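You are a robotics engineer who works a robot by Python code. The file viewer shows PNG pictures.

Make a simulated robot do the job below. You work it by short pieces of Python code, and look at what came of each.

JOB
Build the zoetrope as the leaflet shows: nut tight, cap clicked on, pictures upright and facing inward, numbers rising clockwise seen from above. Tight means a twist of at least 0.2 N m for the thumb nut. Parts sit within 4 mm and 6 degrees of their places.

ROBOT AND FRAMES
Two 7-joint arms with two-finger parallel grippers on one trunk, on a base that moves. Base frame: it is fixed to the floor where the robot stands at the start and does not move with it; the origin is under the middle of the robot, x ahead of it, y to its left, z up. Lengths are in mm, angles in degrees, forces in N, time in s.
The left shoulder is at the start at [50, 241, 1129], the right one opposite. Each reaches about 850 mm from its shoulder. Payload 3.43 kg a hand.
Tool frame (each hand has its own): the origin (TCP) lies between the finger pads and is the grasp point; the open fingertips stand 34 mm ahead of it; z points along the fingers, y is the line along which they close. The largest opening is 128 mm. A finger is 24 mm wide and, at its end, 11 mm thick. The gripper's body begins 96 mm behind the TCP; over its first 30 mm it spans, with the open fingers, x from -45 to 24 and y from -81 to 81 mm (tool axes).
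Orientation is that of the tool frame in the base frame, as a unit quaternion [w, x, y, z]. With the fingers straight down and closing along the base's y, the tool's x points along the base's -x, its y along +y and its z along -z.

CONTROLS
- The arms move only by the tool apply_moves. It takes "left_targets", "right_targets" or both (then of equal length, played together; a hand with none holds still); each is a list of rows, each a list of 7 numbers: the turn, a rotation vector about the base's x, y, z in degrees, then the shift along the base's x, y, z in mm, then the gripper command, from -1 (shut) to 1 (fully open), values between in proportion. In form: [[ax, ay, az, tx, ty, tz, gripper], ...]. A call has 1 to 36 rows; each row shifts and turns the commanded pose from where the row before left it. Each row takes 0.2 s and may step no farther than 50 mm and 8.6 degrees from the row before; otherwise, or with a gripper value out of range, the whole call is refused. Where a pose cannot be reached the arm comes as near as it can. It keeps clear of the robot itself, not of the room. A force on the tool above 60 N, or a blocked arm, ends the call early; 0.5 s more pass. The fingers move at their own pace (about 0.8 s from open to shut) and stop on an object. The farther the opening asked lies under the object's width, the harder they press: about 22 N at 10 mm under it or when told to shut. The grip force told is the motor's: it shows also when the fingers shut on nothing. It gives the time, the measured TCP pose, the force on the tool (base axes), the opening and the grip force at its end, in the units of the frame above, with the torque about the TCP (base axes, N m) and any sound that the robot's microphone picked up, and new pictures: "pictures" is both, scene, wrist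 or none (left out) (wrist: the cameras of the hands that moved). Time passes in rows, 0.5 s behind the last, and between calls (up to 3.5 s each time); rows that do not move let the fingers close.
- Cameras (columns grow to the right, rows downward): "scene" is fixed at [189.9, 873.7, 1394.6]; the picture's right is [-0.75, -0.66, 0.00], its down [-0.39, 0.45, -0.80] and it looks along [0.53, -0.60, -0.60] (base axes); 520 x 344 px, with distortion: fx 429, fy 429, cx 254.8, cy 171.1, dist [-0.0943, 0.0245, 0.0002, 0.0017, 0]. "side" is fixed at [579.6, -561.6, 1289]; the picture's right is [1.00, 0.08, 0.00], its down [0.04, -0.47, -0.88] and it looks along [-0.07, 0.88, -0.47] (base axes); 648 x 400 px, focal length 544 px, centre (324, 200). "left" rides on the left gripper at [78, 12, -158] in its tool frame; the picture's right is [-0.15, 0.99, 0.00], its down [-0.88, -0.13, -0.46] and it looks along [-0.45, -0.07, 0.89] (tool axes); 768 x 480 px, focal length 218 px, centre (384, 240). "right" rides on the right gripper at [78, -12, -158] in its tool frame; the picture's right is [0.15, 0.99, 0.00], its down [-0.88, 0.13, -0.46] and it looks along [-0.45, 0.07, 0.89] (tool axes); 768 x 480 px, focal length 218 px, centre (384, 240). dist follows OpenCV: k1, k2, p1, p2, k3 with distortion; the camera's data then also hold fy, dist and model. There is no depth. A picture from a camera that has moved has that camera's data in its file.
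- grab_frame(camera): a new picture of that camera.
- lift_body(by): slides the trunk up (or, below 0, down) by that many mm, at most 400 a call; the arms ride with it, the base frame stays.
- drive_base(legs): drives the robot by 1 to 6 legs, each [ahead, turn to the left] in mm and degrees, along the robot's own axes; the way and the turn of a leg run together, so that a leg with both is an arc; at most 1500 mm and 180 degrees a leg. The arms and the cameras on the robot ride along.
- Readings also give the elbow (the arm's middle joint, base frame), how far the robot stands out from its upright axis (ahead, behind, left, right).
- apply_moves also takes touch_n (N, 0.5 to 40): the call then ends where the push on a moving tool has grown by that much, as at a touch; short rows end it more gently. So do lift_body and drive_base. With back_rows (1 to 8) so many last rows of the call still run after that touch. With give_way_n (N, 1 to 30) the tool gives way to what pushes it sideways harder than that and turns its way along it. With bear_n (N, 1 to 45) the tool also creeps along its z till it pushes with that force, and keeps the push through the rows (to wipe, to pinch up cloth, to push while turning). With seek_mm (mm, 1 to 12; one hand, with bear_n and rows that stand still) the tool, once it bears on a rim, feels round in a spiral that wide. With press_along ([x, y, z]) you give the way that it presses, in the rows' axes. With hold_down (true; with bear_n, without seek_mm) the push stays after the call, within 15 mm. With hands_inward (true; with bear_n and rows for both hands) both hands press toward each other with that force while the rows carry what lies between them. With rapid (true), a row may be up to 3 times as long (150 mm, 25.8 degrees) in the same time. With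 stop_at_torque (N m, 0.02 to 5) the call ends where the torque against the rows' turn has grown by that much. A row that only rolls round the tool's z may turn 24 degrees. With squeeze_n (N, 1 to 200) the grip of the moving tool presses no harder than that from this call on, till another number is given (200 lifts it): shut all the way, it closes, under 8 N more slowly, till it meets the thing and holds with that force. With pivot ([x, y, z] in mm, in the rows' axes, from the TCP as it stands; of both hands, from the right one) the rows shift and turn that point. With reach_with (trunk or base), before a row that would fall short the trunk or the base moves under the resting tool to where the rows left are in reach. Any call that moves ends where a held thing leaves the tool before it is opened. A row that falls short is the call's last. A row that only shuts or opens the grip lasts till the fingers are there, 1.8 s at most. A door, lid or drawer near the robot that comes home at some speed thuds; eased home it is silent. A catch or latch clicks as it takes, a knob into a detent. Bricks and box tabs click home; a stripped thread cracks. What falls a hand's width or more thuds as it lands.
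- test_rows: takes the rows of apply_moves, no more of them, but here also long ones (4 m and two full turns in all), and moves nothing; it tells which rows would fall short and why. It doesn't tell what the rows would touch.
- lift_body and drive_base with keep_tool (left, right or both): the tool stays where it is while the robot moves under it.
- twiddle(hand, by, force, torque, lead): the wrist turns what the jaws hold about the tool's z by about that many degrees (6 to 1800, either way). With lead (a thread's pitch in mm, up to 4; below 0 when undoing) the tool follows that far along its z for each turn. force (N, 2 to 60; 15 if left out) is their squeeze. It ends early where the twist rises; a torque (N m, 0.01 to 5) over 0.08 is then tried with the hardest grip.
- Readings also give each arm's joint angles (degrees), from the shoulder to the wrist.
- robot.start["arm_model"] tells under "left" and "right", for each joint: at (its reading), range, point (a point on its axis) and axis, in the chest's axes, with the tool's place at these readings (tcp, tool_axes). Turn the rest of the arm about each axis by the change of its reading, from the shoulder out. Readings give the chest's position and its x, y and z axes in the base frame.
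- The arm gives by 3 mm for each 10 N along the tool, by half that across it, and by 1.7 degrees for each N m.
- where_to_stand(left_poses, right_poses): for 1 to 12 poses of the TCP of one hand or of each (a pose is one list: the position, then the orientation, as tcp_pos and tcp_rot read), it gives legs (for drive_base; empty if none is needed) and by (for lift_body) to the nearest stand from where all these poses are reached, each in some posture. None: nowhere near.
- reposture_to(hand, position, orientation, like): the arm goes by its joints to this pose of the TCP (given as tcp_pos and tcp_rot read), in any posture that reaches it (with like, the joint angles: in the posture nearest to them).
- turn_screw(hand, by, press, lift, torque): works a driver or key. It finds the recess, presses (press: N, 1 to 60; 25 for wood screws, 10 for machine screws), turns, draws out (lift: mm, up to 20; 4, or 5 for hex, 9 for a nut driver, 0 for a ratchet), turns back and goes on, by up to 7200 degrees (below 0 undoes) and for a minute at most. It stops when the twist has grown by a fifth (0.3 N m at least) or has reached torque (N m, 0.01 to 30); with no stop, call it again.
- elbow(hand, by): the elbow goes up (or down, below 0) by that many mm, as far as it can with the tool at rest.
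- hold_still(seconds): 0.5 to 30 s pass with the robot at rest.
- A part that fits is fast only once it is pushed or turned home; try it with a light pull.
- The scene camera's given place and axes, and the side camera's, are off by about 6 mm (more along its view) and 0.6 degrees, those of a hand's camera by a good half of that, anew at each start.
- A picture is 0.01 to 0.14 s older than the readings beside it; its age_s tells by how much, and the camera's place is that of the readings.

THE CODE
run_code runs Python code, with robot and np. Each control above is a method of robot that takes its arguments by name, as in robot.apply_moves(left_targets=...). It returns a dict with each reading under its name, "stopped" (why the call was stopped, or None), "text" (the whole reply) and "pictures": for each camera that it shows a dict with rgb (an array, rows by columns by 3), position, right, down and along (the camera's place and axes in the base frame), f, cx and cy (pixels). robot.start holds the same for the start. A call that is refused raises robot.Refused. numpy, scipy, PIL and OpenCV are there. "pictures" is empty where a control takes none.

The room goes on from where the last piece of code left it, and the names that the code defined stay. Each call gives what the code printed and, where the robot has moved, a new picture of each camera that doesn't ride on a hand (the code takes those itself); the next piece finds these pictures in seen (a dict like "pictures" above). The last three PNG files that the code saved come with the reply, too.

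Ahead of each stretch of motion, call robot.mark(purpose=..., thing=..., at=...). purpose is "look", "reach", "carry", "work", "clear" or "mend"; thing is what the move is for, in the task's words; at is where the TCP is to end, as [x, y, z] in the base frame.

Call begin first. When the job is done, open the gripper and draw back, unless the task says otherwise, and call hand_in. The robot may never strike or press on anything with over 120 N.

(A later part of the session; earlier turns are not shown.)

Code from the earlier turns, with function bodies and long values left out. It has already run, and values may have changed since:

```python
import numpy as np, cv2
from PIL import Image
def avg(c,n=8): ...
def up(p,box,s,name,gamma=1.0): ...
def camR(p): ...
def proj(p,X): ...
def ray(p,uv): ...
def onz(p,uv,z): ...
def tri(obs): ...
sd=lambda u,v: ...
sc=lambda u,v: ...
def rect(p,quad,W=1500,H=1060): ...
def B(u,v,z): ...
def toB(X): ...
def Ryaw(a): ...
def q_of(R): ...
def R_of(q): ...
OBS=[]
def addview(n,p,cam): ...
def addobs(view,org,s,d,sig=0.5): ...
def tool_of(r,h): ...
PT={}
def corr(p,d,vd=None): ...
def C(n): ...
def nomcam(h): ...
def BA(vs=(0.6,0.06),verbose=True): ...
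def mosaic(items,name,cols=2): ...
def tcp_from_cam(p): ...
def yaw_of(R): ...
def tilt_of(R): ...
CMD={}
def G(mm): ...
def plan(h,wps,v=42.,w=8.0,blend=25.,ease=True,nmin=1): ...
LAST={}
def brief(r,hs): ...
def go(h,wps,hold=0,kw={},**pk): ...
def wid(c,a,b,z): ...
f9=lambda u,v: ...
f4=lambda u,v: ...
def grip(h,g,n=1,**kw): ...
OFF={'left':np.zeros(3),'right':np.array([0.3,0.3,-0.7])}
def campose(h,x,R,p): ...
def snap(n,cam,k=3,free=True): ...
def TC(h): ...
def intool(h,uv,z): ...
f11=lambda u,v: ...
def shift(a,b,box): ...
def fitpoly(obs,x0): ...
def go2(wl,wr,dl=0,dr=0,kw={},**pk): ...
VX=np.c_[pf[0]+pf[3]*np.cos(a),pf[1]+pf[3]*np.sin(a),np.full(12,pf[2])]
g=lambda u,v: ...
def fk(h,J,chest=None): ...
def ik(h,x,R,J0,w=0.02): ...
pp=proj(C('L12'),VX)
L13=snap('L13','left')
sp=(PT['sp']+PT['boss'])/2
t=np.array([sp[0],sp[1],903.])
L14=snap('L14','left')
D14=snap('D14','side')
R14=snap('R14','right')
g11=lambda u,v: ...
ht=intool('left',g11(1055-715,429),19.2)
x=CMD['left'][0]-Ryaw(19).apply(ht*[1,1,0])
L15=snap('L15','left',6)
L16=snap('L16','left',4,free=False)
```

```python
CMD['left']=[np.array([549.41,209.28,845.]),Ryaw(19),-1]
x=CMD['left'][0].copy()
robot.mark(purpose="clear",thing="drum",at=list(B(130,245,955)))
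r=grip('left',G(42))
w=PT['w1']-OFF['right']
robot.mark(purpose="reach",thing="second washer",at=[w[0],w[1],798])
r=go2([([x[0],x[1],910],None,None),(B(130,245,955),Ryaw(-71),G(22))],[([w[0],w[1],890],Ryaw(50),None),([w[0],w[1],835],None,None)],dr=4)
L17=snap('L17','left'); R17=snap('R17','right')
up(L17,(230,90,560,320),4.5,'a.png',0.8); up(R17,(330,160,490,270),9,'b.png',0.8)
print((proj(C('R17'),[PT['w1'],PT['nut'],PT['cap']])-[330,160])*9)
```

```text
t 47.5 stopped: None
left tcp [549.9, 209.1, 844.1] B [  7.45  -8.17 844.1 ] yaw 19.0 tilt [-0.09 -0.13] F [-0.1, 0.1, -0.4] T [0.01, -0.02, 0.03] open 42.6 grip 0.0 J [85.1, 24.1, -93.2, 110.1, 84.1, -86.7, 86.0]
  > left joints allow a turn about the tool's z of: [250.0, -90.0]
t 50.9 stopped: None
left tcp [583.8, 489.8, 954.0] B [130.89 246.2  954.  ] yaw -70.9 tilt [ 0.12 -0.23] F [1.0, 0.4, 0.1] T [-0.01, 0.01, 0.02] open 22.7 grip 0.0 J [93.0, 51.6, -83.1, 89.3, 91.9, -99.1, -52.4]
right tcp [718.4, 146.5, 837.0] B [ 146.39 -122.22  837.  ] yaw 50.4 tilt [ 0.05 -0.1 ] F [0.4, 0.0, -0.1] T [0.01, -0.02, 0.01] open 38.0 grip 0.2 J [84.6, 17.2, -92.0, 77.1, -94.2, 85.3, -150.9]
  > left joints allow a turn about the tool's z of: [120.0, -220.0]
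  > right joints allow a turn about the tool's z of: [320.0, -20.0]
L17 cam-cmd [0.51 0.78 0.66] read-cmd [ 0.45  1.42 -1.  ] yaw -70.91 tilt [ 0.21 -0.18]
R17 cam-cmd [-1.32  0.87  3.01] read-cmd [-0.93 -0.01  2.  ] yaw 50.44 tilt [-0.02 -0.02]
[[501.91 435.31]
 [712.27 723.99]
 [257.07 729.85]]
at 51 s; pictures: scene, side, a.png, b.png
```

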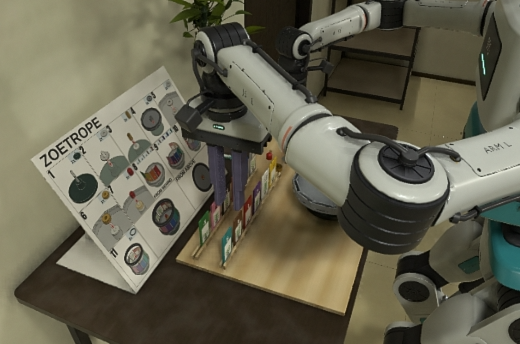

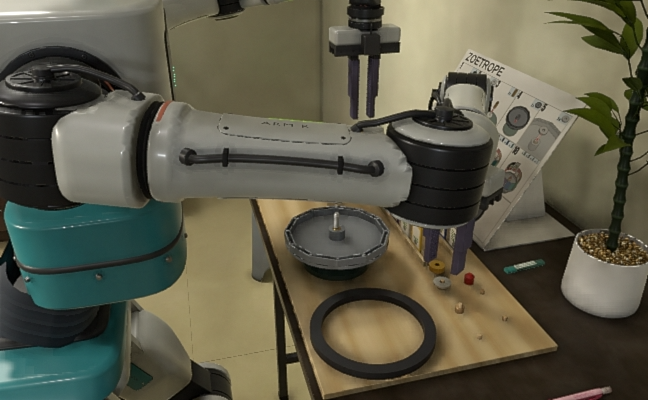

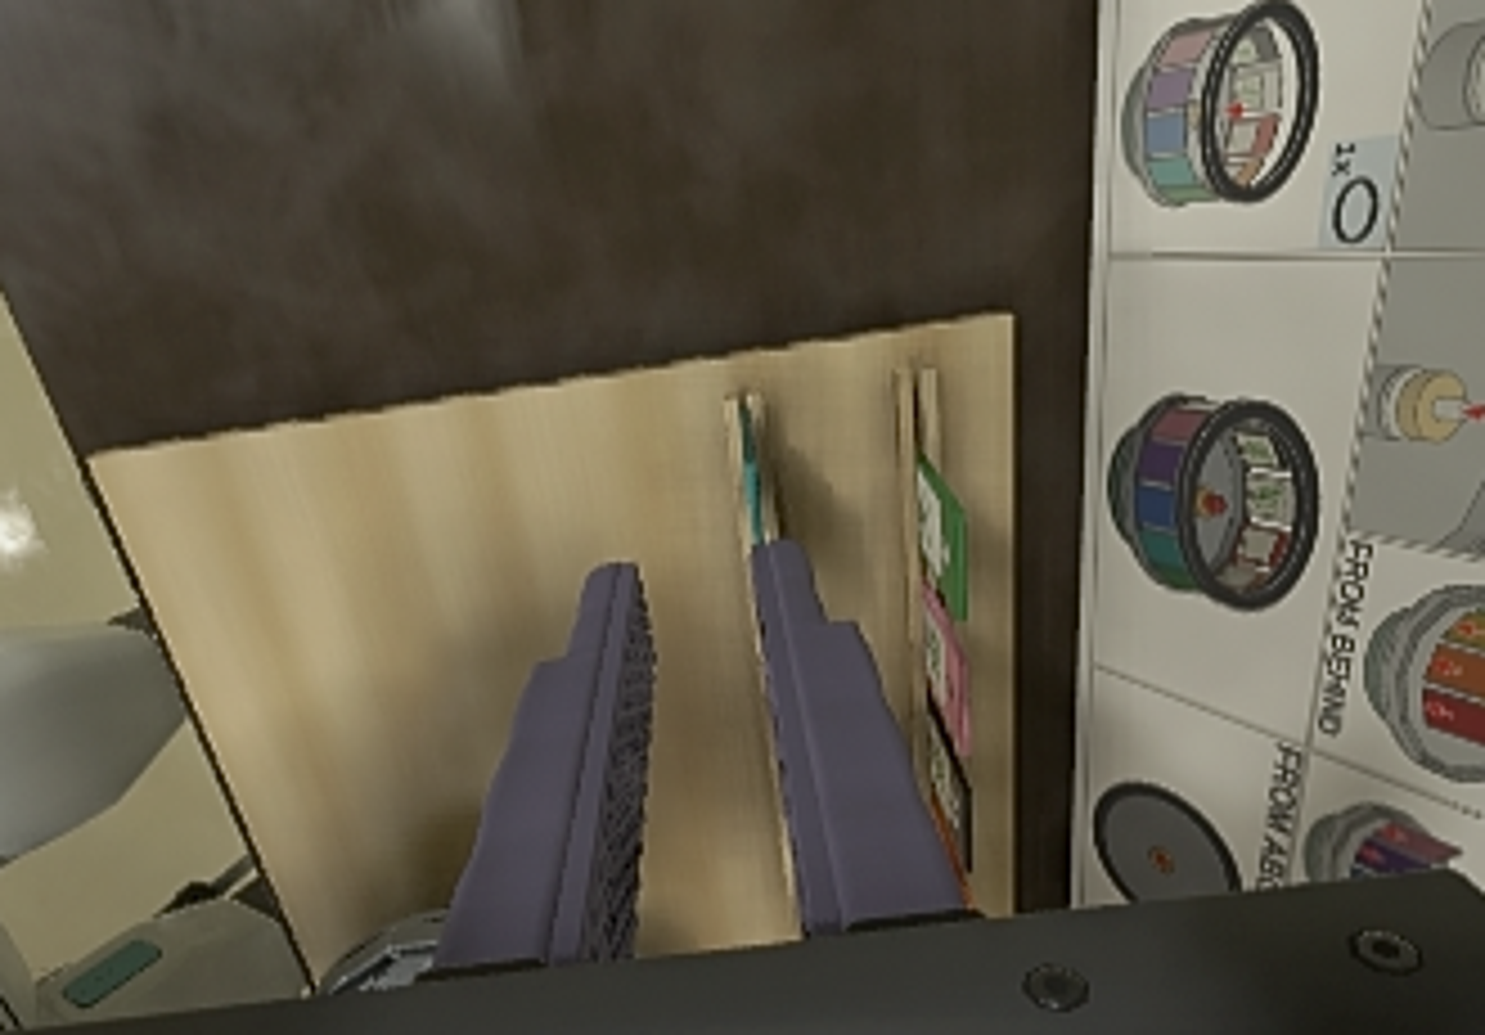

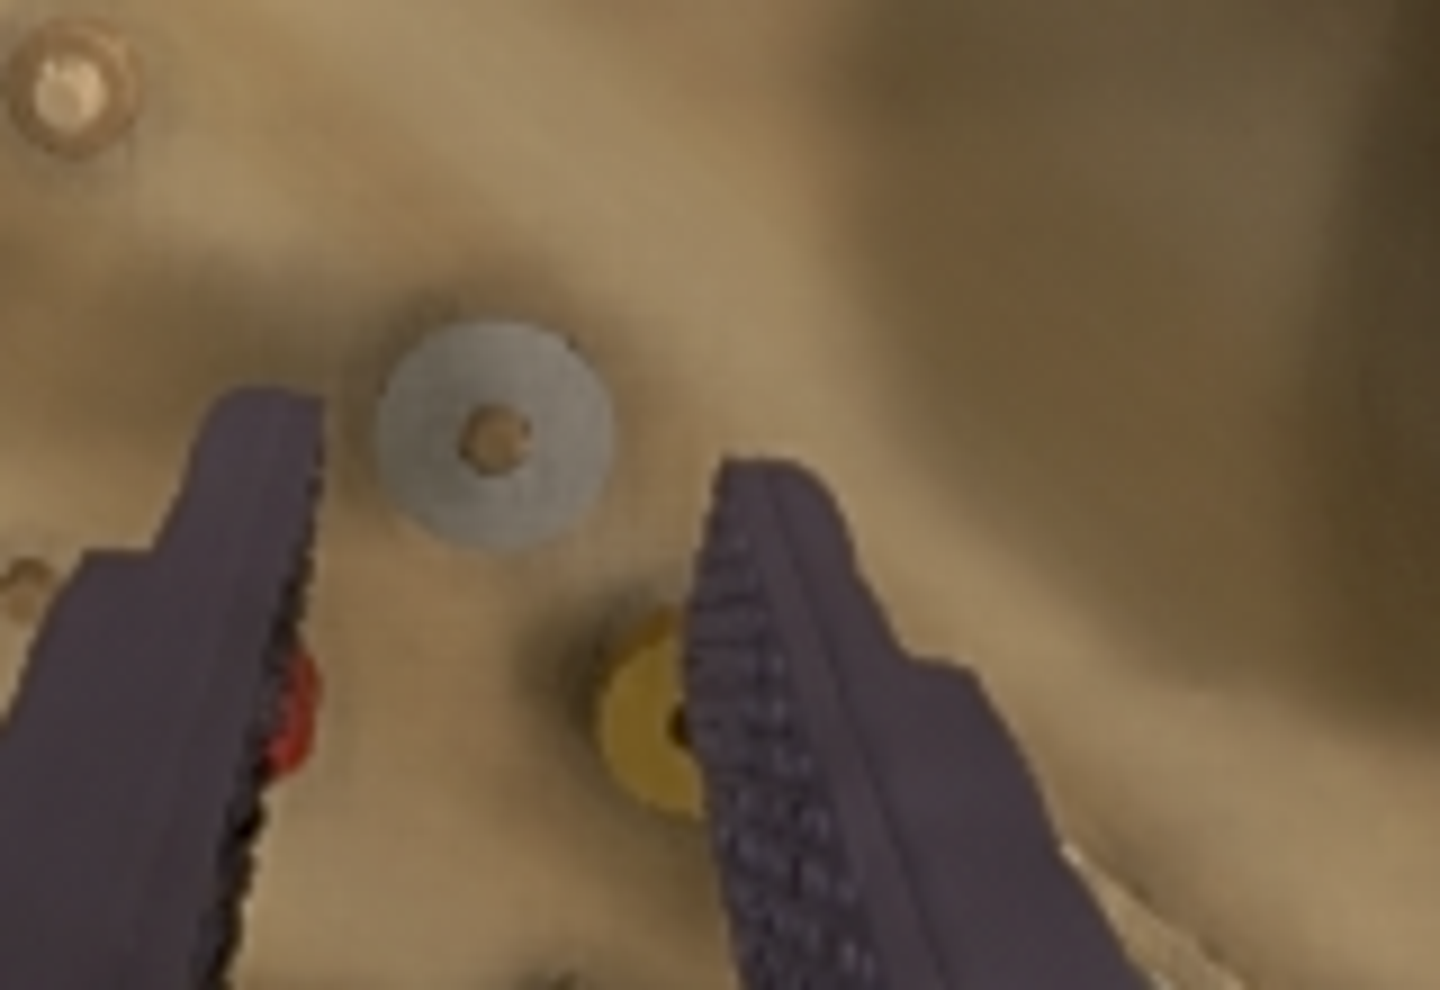

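```python
CMD['right'][0]=CMD['right'][0]+[-0.6,0.2,1.9]; OFF['right']=np.zeros(3)
CMD['left'][0]=CMD['left'][0]+[0.3,0.5,0.0]; OFF['left']=np.zeros(3)
x=CMD['right'][0]
e=intool('right',f9(495,437),x[2]-771.1); print('washer in tool',e)
t=x+Ryaw(50).apply([e[0],e[1]-0.3,0]); t[2]=797.5
r=go('right',[(t,None,G(36))],v=22)
r=grip('right',-1)
R18=snap('R18','right')
sp=(PT['sp']+PT['boss'])/2
robot.mark(purpose="carry",thing="second washer",at=[sp[0],sp[1],856])
x=CMD['right'][0]; t=np.array([sp[0],sp[1],889.])
r=go('right',[(x+[0,0,25],None,None),(x+[-8,-5,110],Ryaw(40),None),(t+[0,0,18],Ryaw(19),None),(t,None,None)])
R19=snap('R19','right',5)
mosaic([(R18,(355,185,420,255),11,.7),(R19,(355,185,420,255),11,.7)],'b.png')
im=Image.fromarray(L17['rgb']).crop((460,0,768,330)).rotate(90,expand=True); im.resize((im.width*5,im.height*5),Image.BICUBIC).save('a.png')
```

```text
washer in tool [-1.03 -1.3  65.8 ]
t 52.3 stopped: None
right tcp [721.4, 147.0, 795.5] B [ 149.38 -122.72  795.5 ] yaw 50.3 tilt [-0.16 -0.2 ] F [-0.6, 0.2, 0.0] T [0.0, 0.04, -0.01] open 35.9 grip 0.1 J [81.0, 15.8, -93.9, 73.7, -96.5, 81.6, -152.4]
  > right joints allow a turn about the tool's z of: [330.0, -20.0]
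t 53.1 stopped: None
right tcp [721.6, 147.0, 795.4] B [ 149.57 -122.79  795.4 ] yaw 50.3 tilt [-0.16 -0.2 ] F [0.3, 0.5, -0.9] T [0.0, -0.01, 0.02] open 26.0 grip 22.2 J [81.0, 15.8, -93.9, 73.7, -96.5, 81.6, -152.4]
  > right joints allow a turn about the tool's z of: [330.0, -20.0]
R18 cam-cmd [ 1.28  2.27 -0.09] read-cmd [ 0.99  0.53 -2.1 ] yaw 50.34 tilt [-0.16 -0.17]
t 55.4 stopped: None
right tcp [548.6, 208.4, 888.2] B [  5.99  -8.41 888.2 ] yaw 19.3 tilt [-0.02  0.11] F [1.3, 0.4, -1.1] T [-0.01, -0.01, -0.01] open 25.9 grip 22.3 J [89.0, 5.2, -89.5, 95.8, -91.0, 90.4, -89.4]
  > right joints allow a turn about the tool's z of: [260.0, -80.0]
R19 cam-cmd [ 1.2   0.97 -1.69] read-cmd [ 0.67 -0.36 -0.8 ] yaw 19.33 tilt [-0.06  0.08]
at 55 s; pictures: scene, side, b.png, a.png
```

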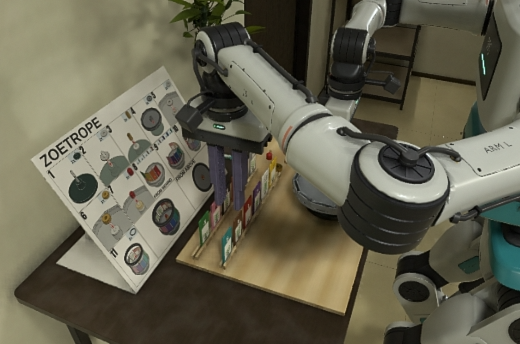

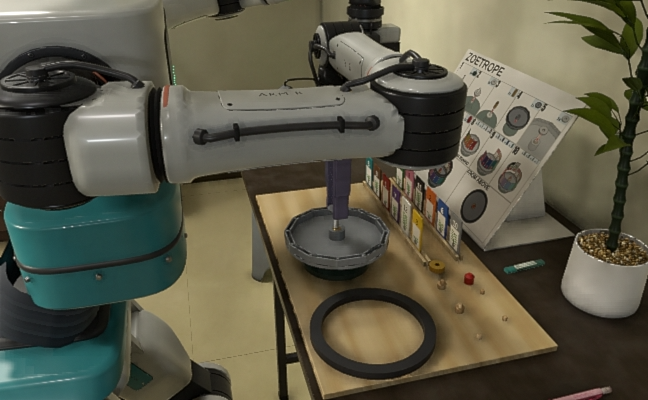

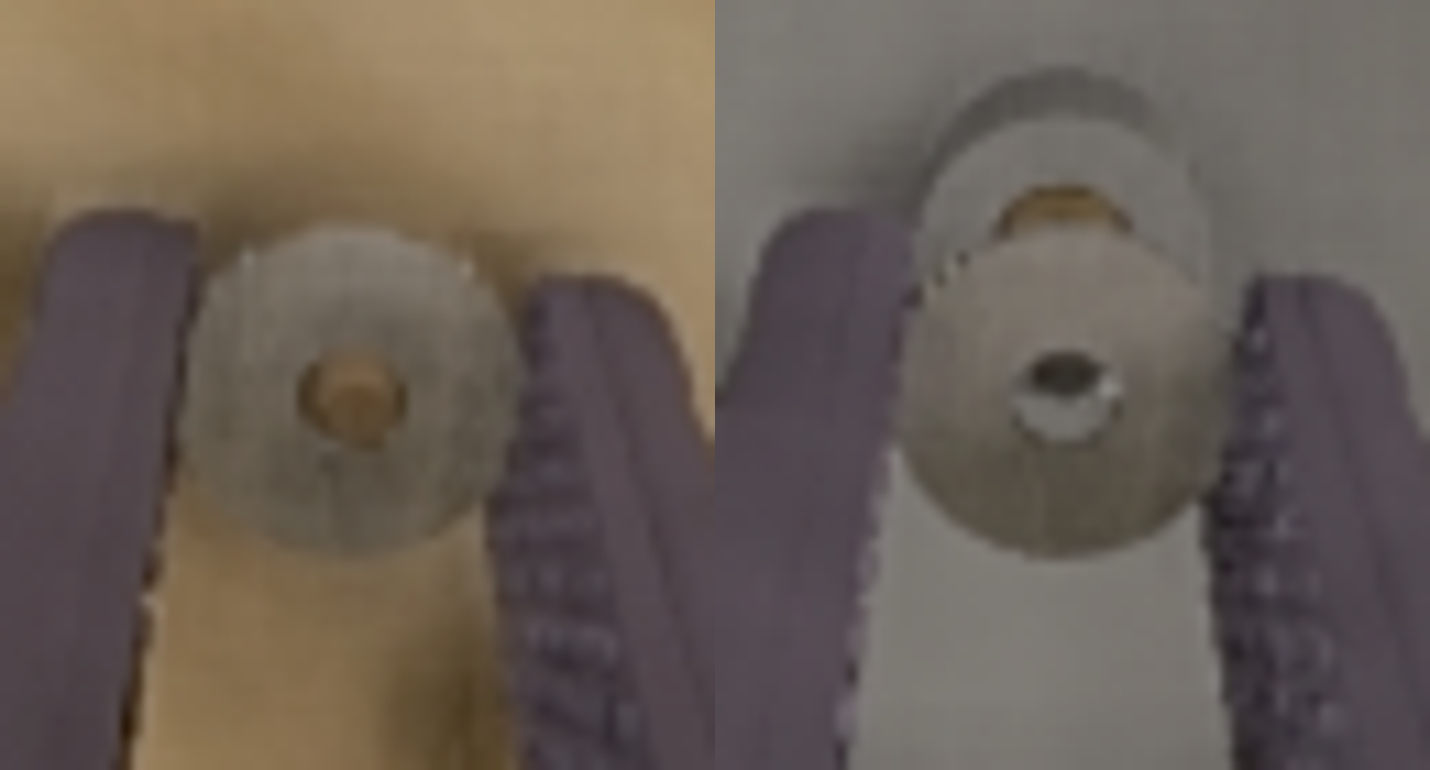

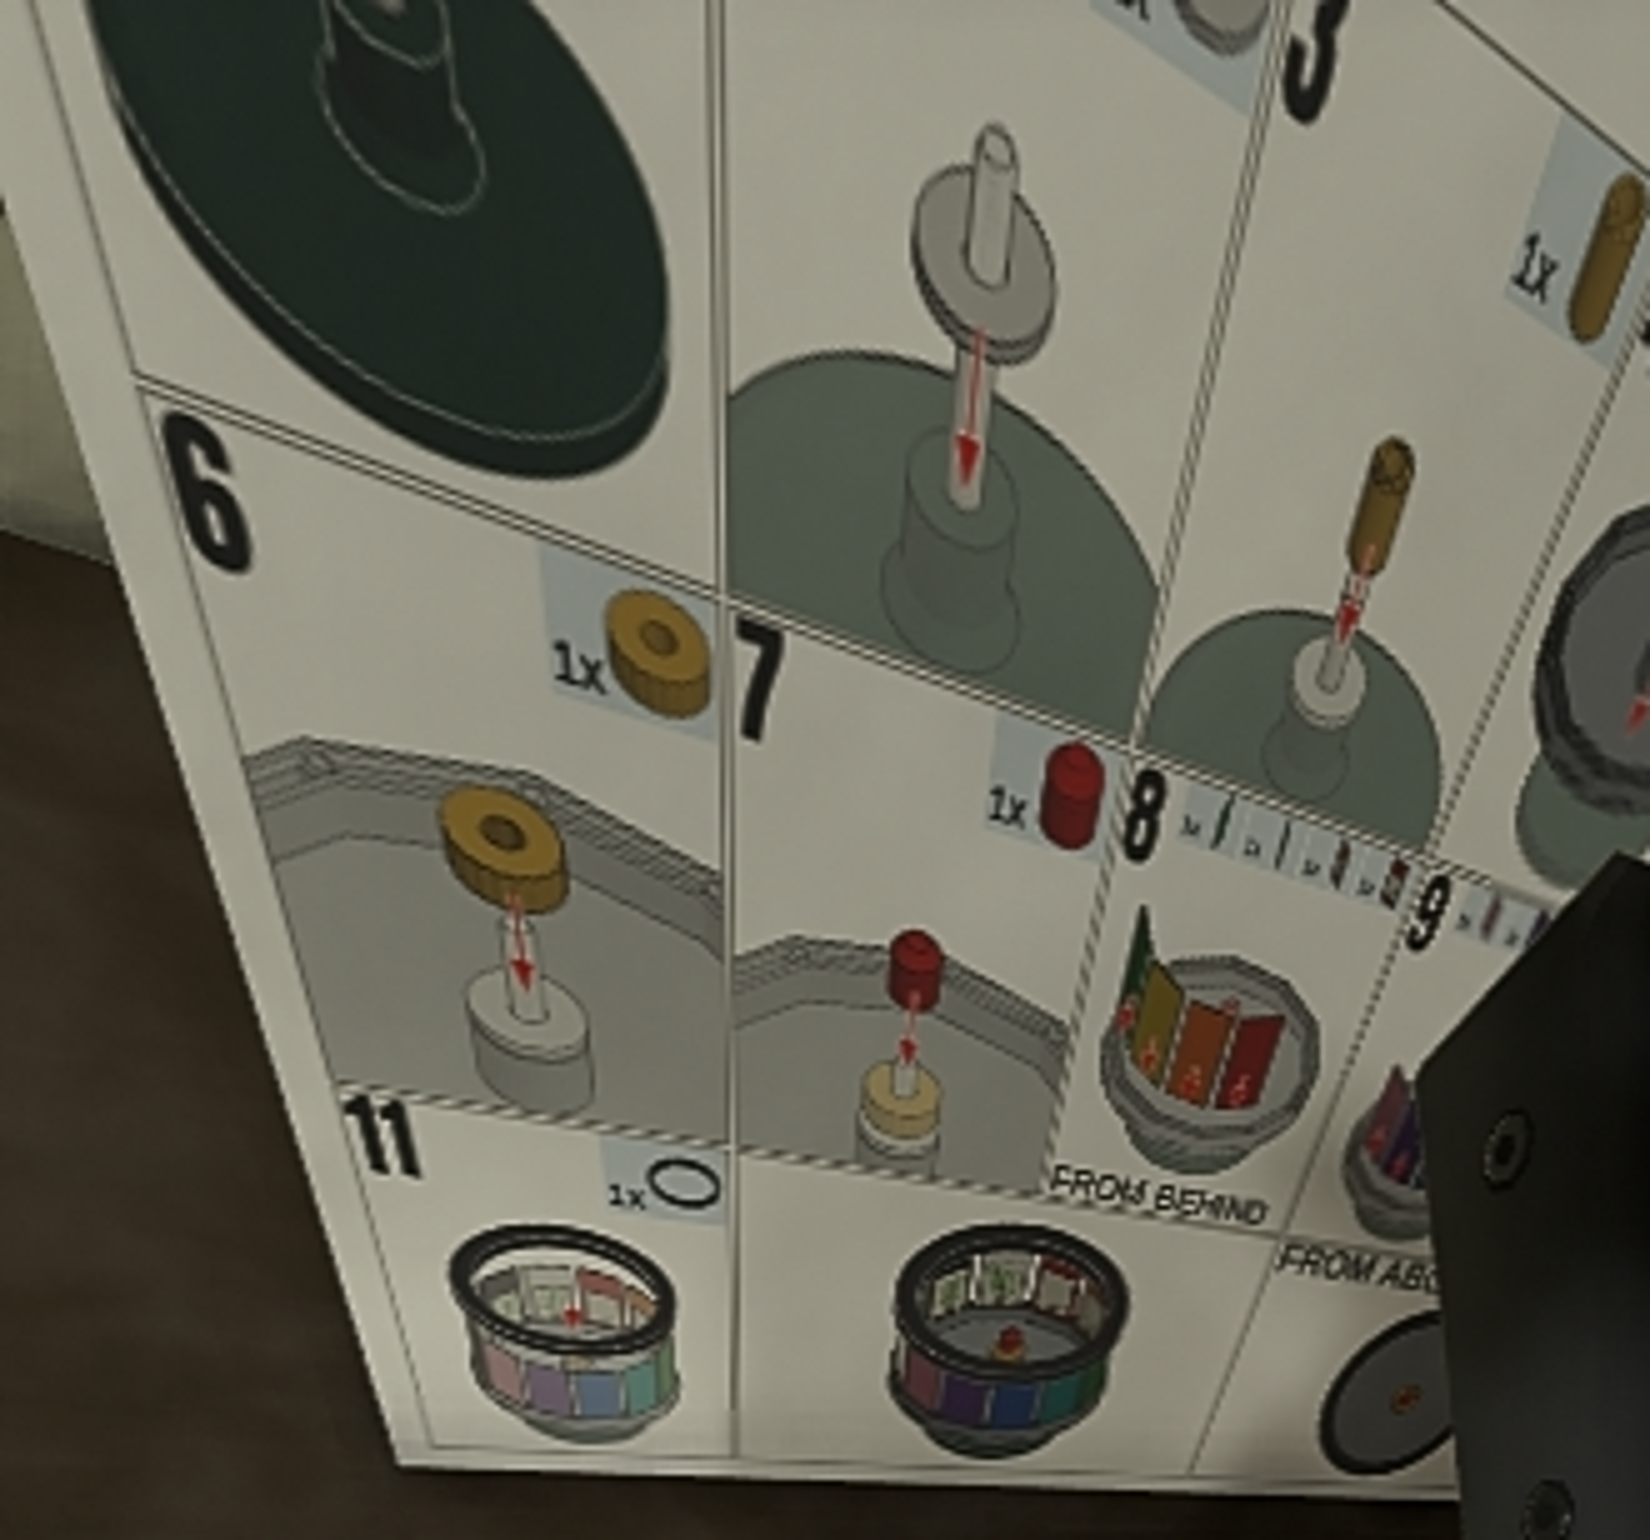

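```python
h11=lambda u,v:(355+u/11,185+v/11)
a=intool('right',h11(352,396),25.3); b=intool('right',h11(349,359),35); c_=intool('right',h11(350,253),61.7); print(a,b,c_)
d=(b+c_)/2-a; d[1]-=0.3; d[2]=0; print(d)
x=CMD['right'][0]+Ryaw(19).apply(d); SPC=x.copy()
r=go('right',[(x+[0,0,-3],None,None),([x[0],x[1],854],None,None)],v=5,ease=False,blend=1,kw=dict(touch_n=4))
R20=snap('R20','right',4,free=False); D20=snap('D20','side')
mosaic([(R20,(355,190,420,260),11,.7),(D20,(310,190,365,260),11,.7)],'b.png')
```

```text
[ 1.91 -0.14 25.3 ] [ 1.21 -0.16 35.  ] [ 1.24  0.22 61.7 ]
[-0.69 -0.13  0.  ]
t 57.5 stopped: stopped in row 8 (right hand): the force on the tool changed by as much as was asked; the commanded pose now lies on the row's line, as far along as the tool got
right tcp [547.9, 207.6, 858.9] B [  5.07  -8.94 858.9 ] yaw 19.3 tilt [-0.02  0.11] F [-0.5, -0.6, 0.9] T [-0.03, -0.03, 0.0] open 25.4 grip 22.0 J [86.3, 5.2, -92.1, 95.5, -93.9, 87.8, -89.5]
  > right joints allow a turn about the tool's z of: [270.0, -80.0]
  > stopped in row 8 (right hand): the force on the tool changed by as much as was asked; the commanded pose now lies on the row's line, as far along as the tool got
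R20 cam-cmd [0.3  1.31 0.59] read-cmd [0. 0. 0.] yaw 19.37 tilt [-0.03  0.09]
at 58 s; pictures: scene, side, b.png
```

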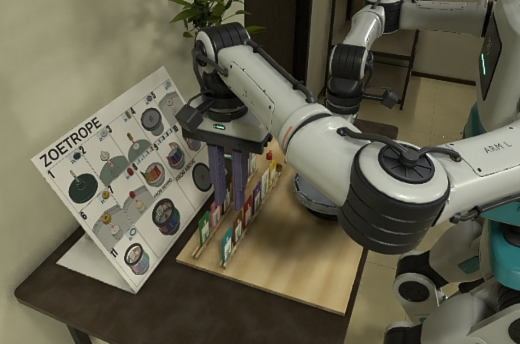

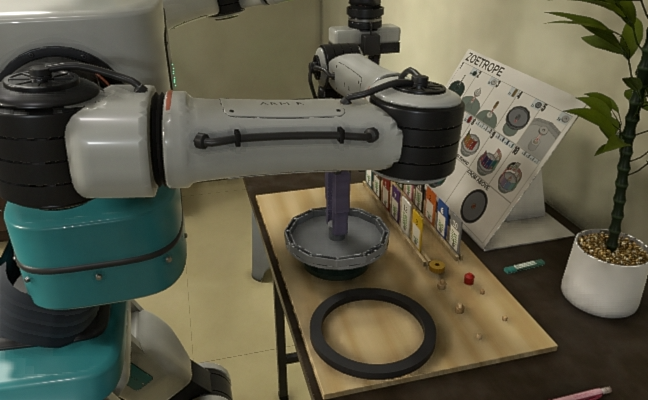

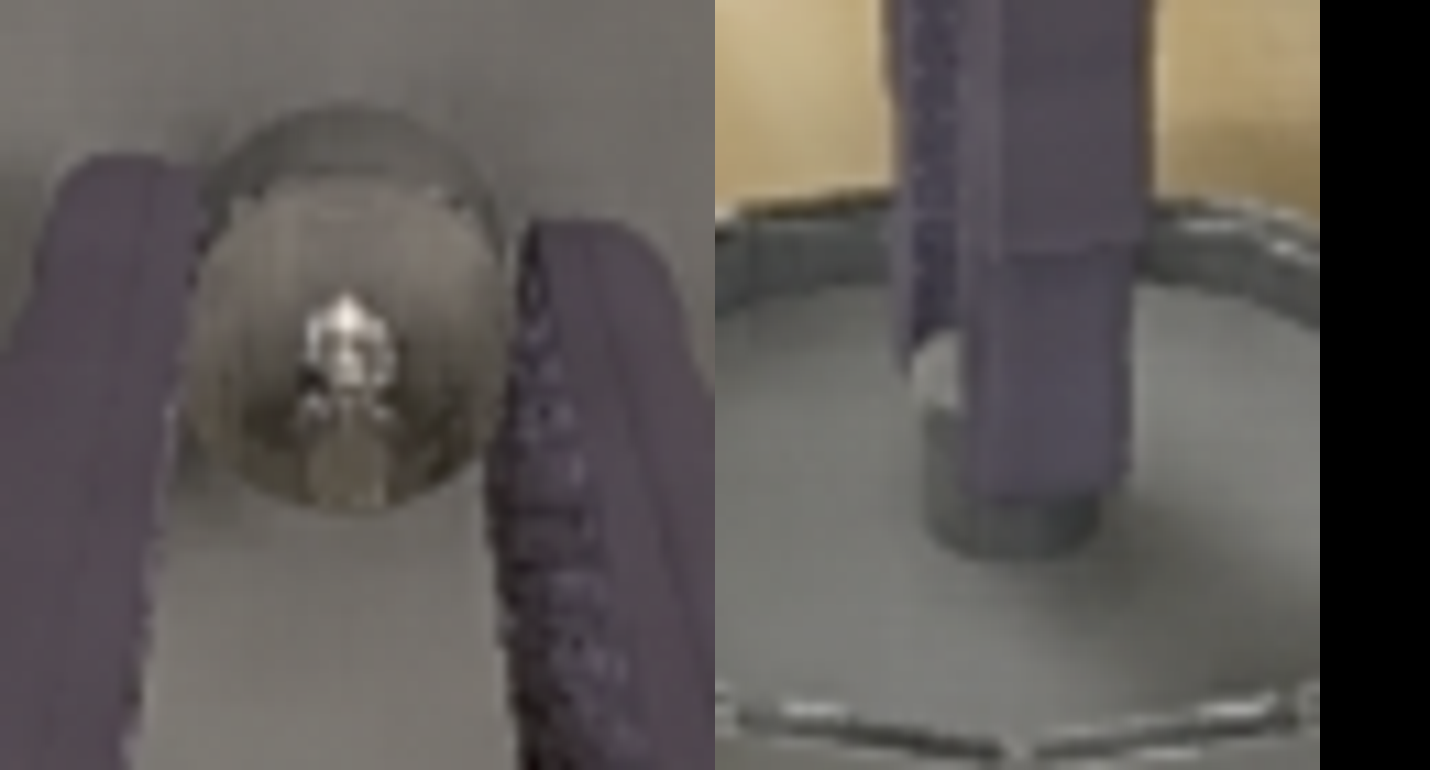

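```python
CMD['right']=[np.array([SPC[0],SPC[1],859.5]),Ryaw(19.3),-1]
robot.mark(purpose="clear",thing="second washer",at=[SPC[0],SPC[1],900])
r=grip('right',G(38))
n=PT['nut']
robot.mark(purpose="reach",thing="thumb nut",at=[n[0],n[1],797.5])
r=go('right',[([SPC[0],SPC[1],905],None,None),([n[0]-8,n[1]-6,900],Ryaw(-22),None),([n[0],n[1],835],Ryaw(-25),None)])
R21=snap('R21','right'); D21=snap('D21','side')
up(R21,(330,160,490,270),9,'b.png',0.8); up(D21,(300,195,380,265),12,'a.png',0.8)
print((proj(C('R21'),[PT['nut'],PT['cap']])-[330,160])*9)
```

```text
t 58.5 stopped: None
right tcp [548.0, 207.5, 858.9] B [  5.13  -9.06 858.9 ] yaw 19.3 tilt [-0.02  0.11] F [0.2, 0.9, 1.0] T [0.01, -0.03, 0.02] open 38.2 grip 0.0 J [86.3, 5.2, -92.1, 95.5, -93.9, 87.8, -89.5]
  > right joints allow a turn about the tool's z of: [270.0, -80.0]
t 61.0 stopped: None
right tcp [715.5, 191.1, 833.7] B [158.16 -79.1  833.7 ] yaw -25.0 tilt [-0.02 -0.11] F [0.2, -0.3, 0.4] T [0.03, 0.0, 0.0] open 38.2 grip 0.0 J [84.1, 8.3, -91.9, 67.1, -94.3, 85.3, -76.7]
  > right joints allow a turn about the tool's z of: [250.0, -90.0]
R21 cam-cmd [-0.71  1.03 -2.25] read-cmd [-0.61 -0.06 -1.3 ] yaw -24.96 tilt [-0.05 -0.1 ]
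[[507.69 448.37]
 [391.73 862.76]]
at 61 s; pictures: scene, side, b.png, a.png
```

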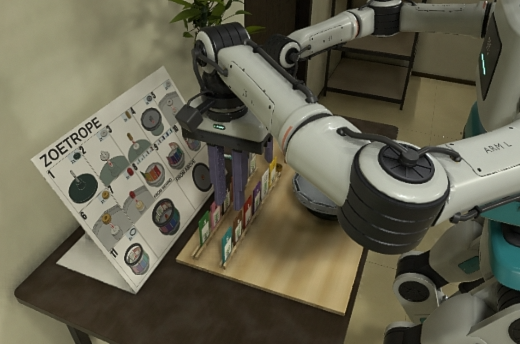

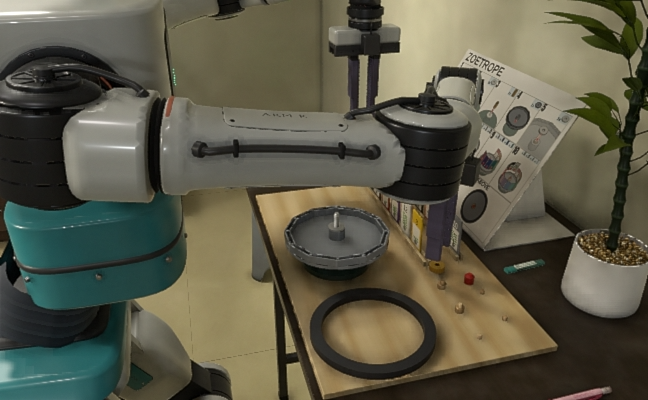

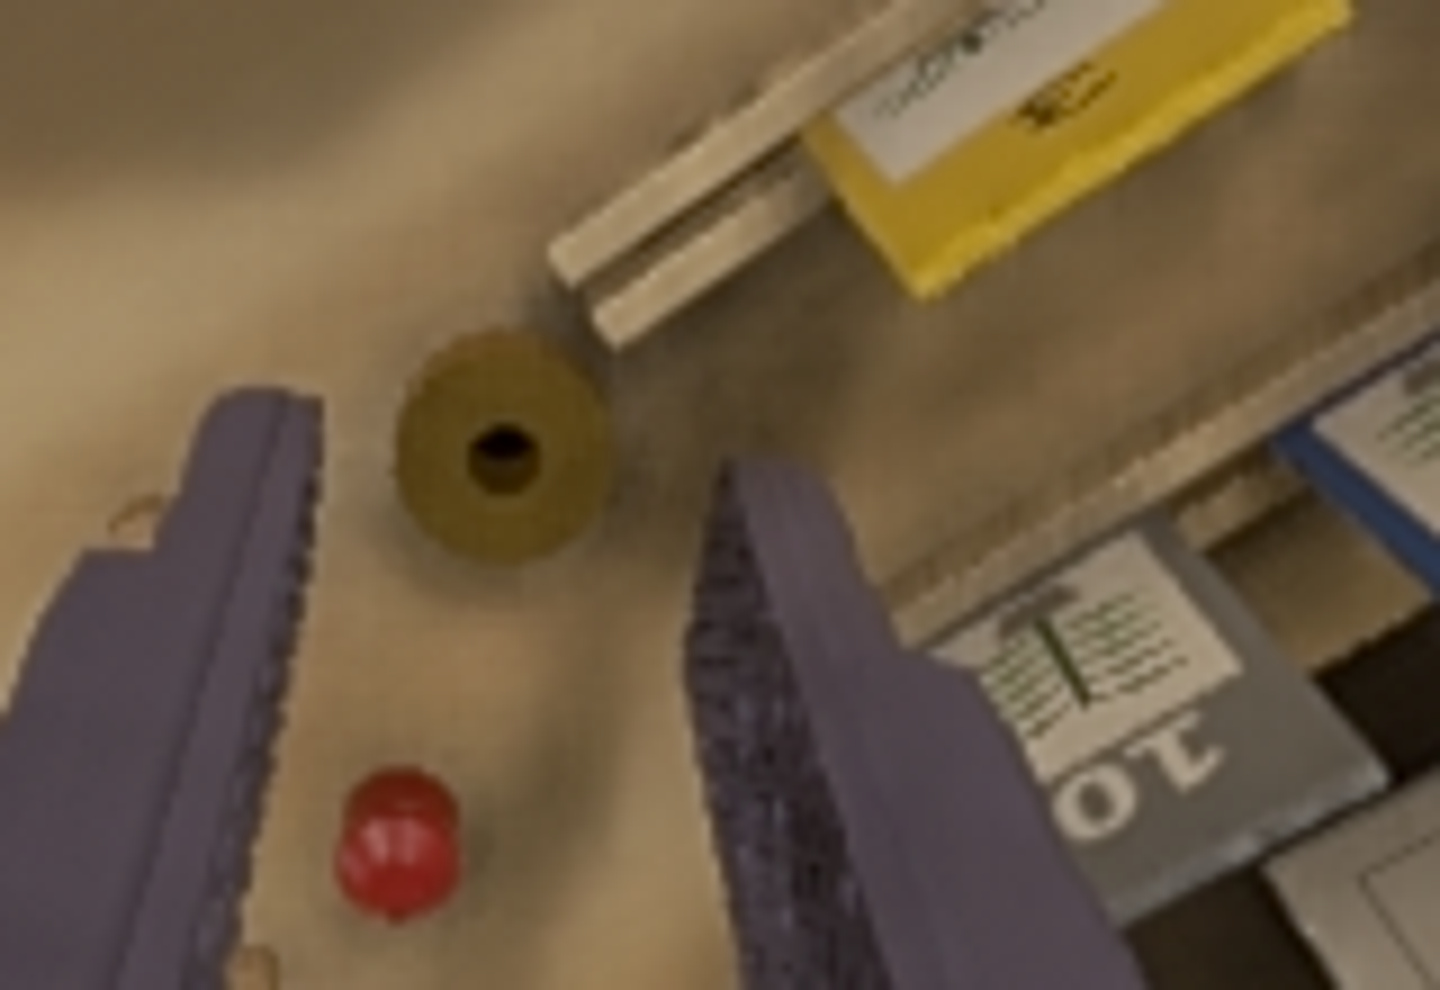

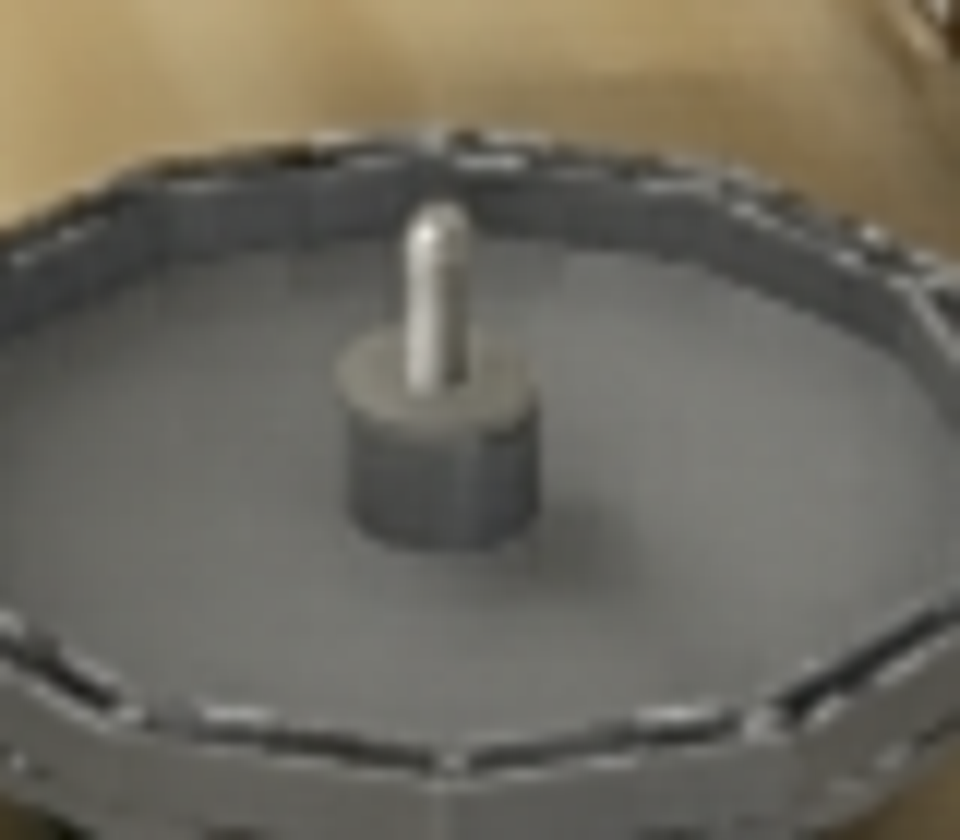

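```python
CMD['right'][0]=CMD['right'][0]+[0,0.3,-1.3]
addobs('R21',(330,160),9,dict(nut=(505,459),yelR=(925,292)),0.35)
x=CMD['right'][0]
e=intool('right',f9(505,459),x[2]-773.5); print('nut in tool',e)
t=x+Ryaw(-25).apply([e[0]*0.7,e[1]-0.3,0]); t[2]=797.5
r=go('right',[(t,None,G(35))],v=22)
r=grip('right',-1)
R22=snap('R22','right')
sp=(PT['sp']+PT['boss'])/2
robot.mark(purpose="carry",thing="thumb nut",at=[sp[0],sp[1],885])
x=CMD['right'][0]; t=np.array([sp[0],sp[1],896.])
r=go('right',[(x+[0,0,25],None,None),(x+[-4,-8,116],Ryaw(-15),None),(t+[0,0,16],Ryaw(19),None),(t,None,None)])
R23=snap('R23','right',5); D23=snap('D23','side',5)
mosaic([(R22,(355,185,420,255),11,.6),(R23,(355,185,420,255),11,.6)],'b.png'); up(D23,(310,185,365,245),14,'a.png',0.7)
```

```text
nut in tool [-1.52 -0.1  60.2 ]
t 62.3 stopped: None
right tcp [716.4, 191.4, 797.6] B [159.11 -79.11 797.6 ] yaw -25.0 tilt [-0.14 -0.09] F [1.0, -0.8, -0.4] T [-0.02, 0.0, -0.03] open 35.1 grip 0.1 J [81.0, 7.4, -93.5, 64.6, -96.1, 82.1, -77.9]
  > right joints allow a turn about the tool's z of: [250.0, -90.0]
t 63.1 stopped: None
right tcp [716.5, 191.4, 797.5] B [159.21 -79.14 797.5 ] yaw -25.0 tilt [-0.14 -0.09] F [-0.3, 0.3, -0.7] T [0.0, -0.02, -0.03] open 25.3 grip 21.5 J [81.0, 7.5, -93.5, 64.6, -96.1, 82.1, -77.9]
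  > right joints allow a turn about the tool's z of: [250.0, -90.0]
R22 cam-cmd [-0.31 -0.    0.07] read-cmd [-0.4   0.76  0.  ] yaw -25.00 tilt [-0.13 -0.1 ]
t 65.7 stopped: None
right tcp [547.5, 208.1, 896.8] B [  4.85  -8.33 896.8 ] yaw 18.9 tilt [-0.24  0.08] F [0.3, 0.0, -0.6] T [-0.02, -0.02, 0.0] open 25.3 grip 22.2 J [89.6, 5.2, -88.7, 95.8, -90.1, 91.2, -89.0]
  > right joints allow a turn about the tool's z of: [260.0, -80.0]
R23 cam-cmd [-0.8  -0.73  2.11] read-cmd [-0.43 -0.66  0.8 ] yaw 18.89 tilt [-0.24  0.03]
at 66 s; pictures: scene, side, b.png, a.png
```

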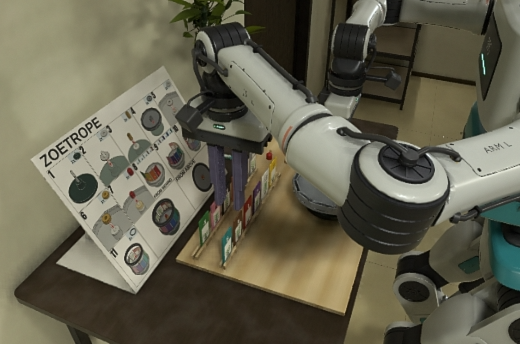

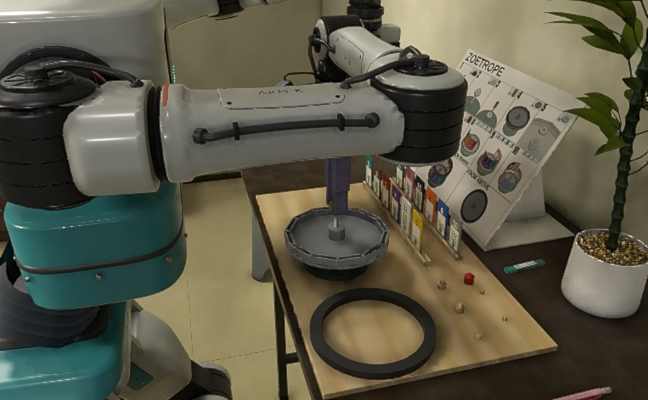

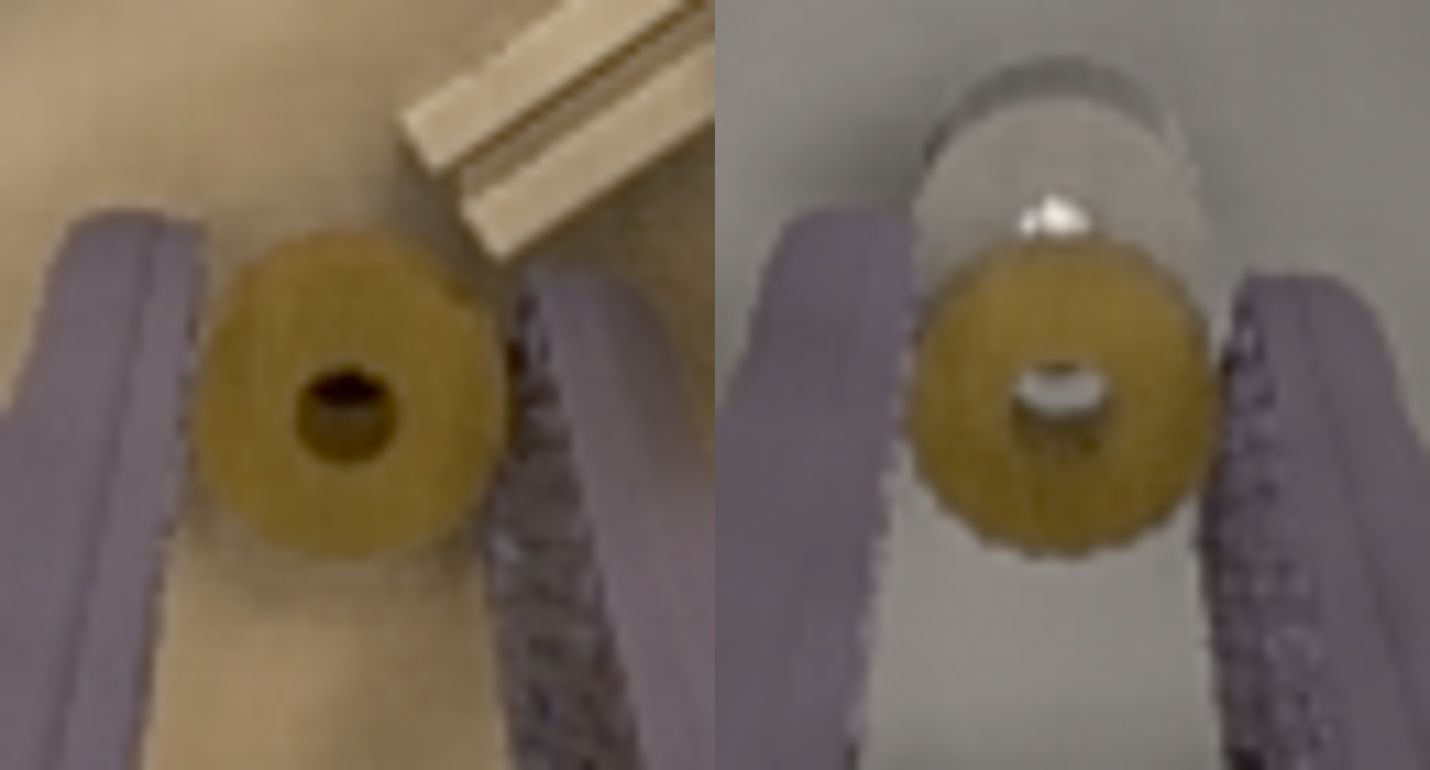

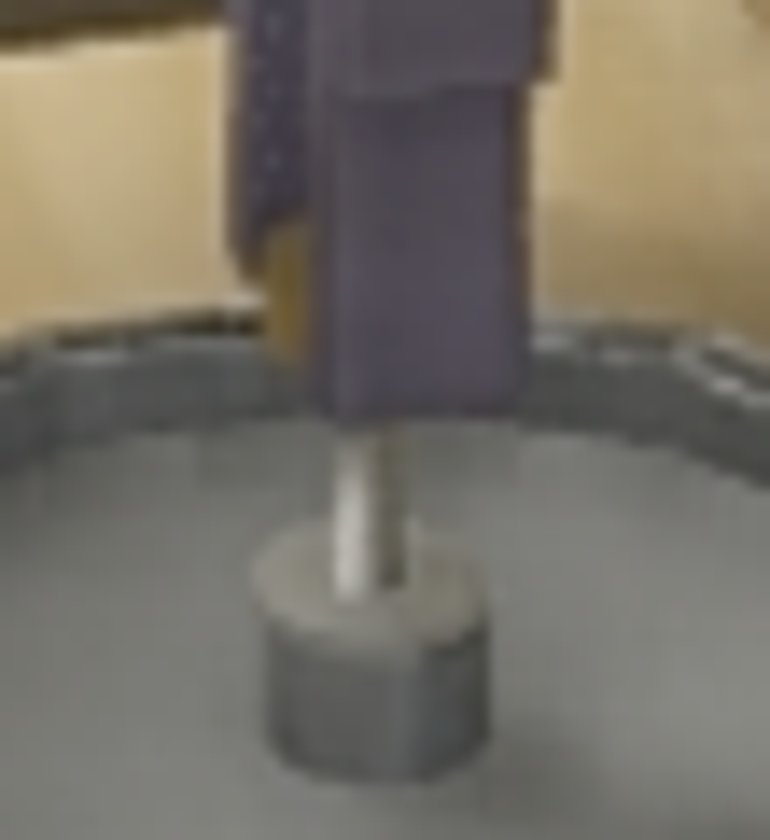

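```python
a=intool('right',h11(347,415),24); b=intool('right',h11(345,236),68.3); c_=intool('right',h11(342,335),44.3); print(a,b,c_)
d=(2*b+c_)/3-a; d[1]-=0.2; d[2]=0; print(d)
x=CMD['right'][0]+Ryaw(19).apply(d); SPC=x.copy()
r=go('right',[(x+[0,0,-3],None,None),([x[0],x[1],866],None,None)],v=3,ease=False,blend=1,kw=dict(touch_n=3))
R24=snap('R24','right',4,free=False); D24=snap('D24','side')
mosaic([(R24,(355,185,420,255),11,.6),(D24,(310,190,365,260),11,.7)],'b.png')
```

```text
[ 0.79 -0.38 24.  ] [ 0.6  -0.09 68.3 ] [-0.3  -0.44 44.3 ]
[-0.48 -0.03  0.  ]
t 68.4 stopped: stopped in row 11 (right hand): the force on the tool changed by as much as was asked; the commanded pose now lies on the row's line, as far along as the tool got
right tcp [548.3, 207.8, 872.9] B [  5.51  -8.88 872.9 ] yaw 18.9 tilt [-0.24  0.08] F [0.5, 1.3, -0.1] T [-0.04, -0.02, 0.02] open 25.3 grip 22.1 J [87.4, 5.2, -90.9, 95.6, -92.5, 89.1, -89.1]
  > right joints allow a turn about the tool's z of: [260.0, -80.0]
  > stopped in row 11 (right hand): the force on the tool changed by as much as was asked; the commanded pose now lies on the row's line, as far along as the tool got
R24 cam-cmd [ 0.64  2.14 -1.54] read-cmd [0. 0. 0.] yaw 18.87 tilt [-0.22  0.04]
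at 68 s; pictures: scene, side, b.png
```

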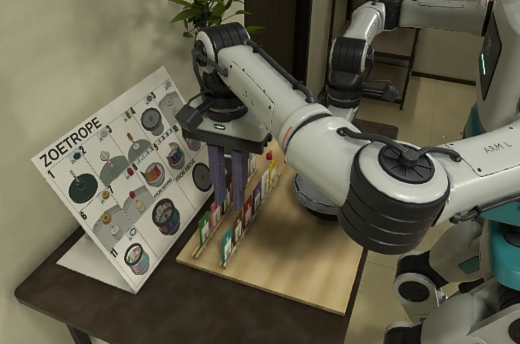

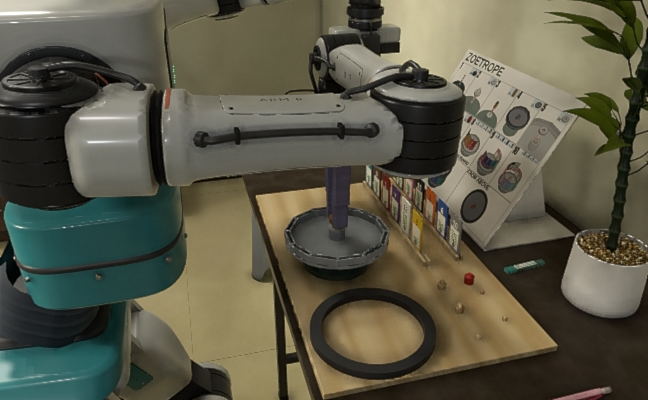

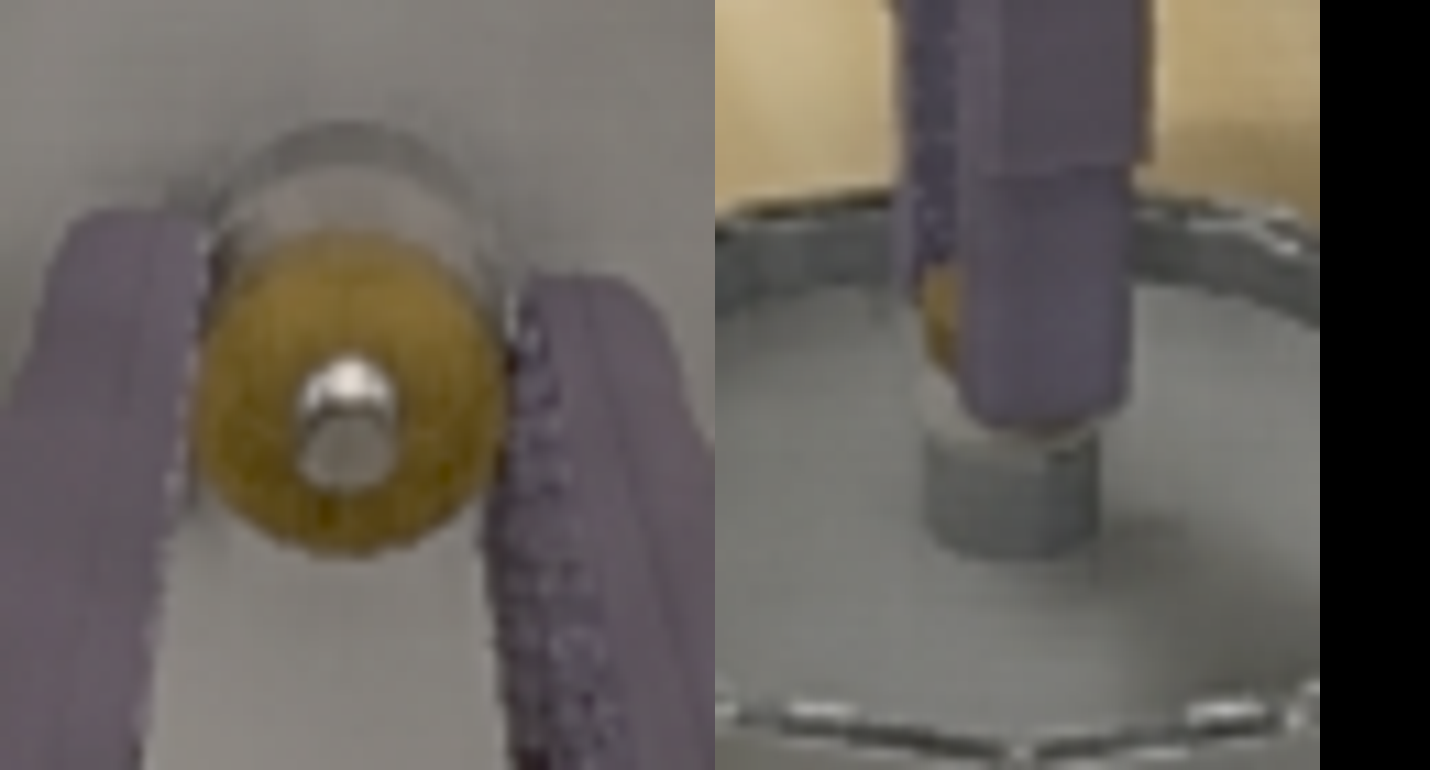

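```python
robot.mark(purpose="work",thing="thumb nut (screw it down)",at=[SPC[0],SPC[1],866.5])
r=robot.apply_moves(right_targets=[[0,0,-20,0,0,0,-1]]*12,bear_n=4,stop_at_torque=0.15); LAST['r']=r; brief(r,['right'])
R25=snap('R25','right',4,free=False); D25=snap('D25','side')
mosaic([(R25,(355,185,420,255),11,.6),(D25,(310,190,365,260),11,.7)],'b.png')
```

```text
t 71.3 stopped: None
right tcp [547.8, 209.4, 871.0] B [  5.56  -7.2  871.  ] yaw 138.8 tilt [ 0.21 -0.08] F [-1.1, -1.2, 2.5] T [-0.05, 0.08, 0.01] open 25.3 grip 21.9 J [82.5, 4.8, -86.1, 95.7, -97.2, 94.1, 150.9]
  > right joints allow a turn about the tool's z of: [20.0, -320.0]
R25 cam-cmd [-2.05  0.89 -1.76] read-cmd [-0.5  1.6 -1.9] yaw 138.75 tilt [ 0.2  -0.07]
at 71 s; pictures: scene, side, b.png
```

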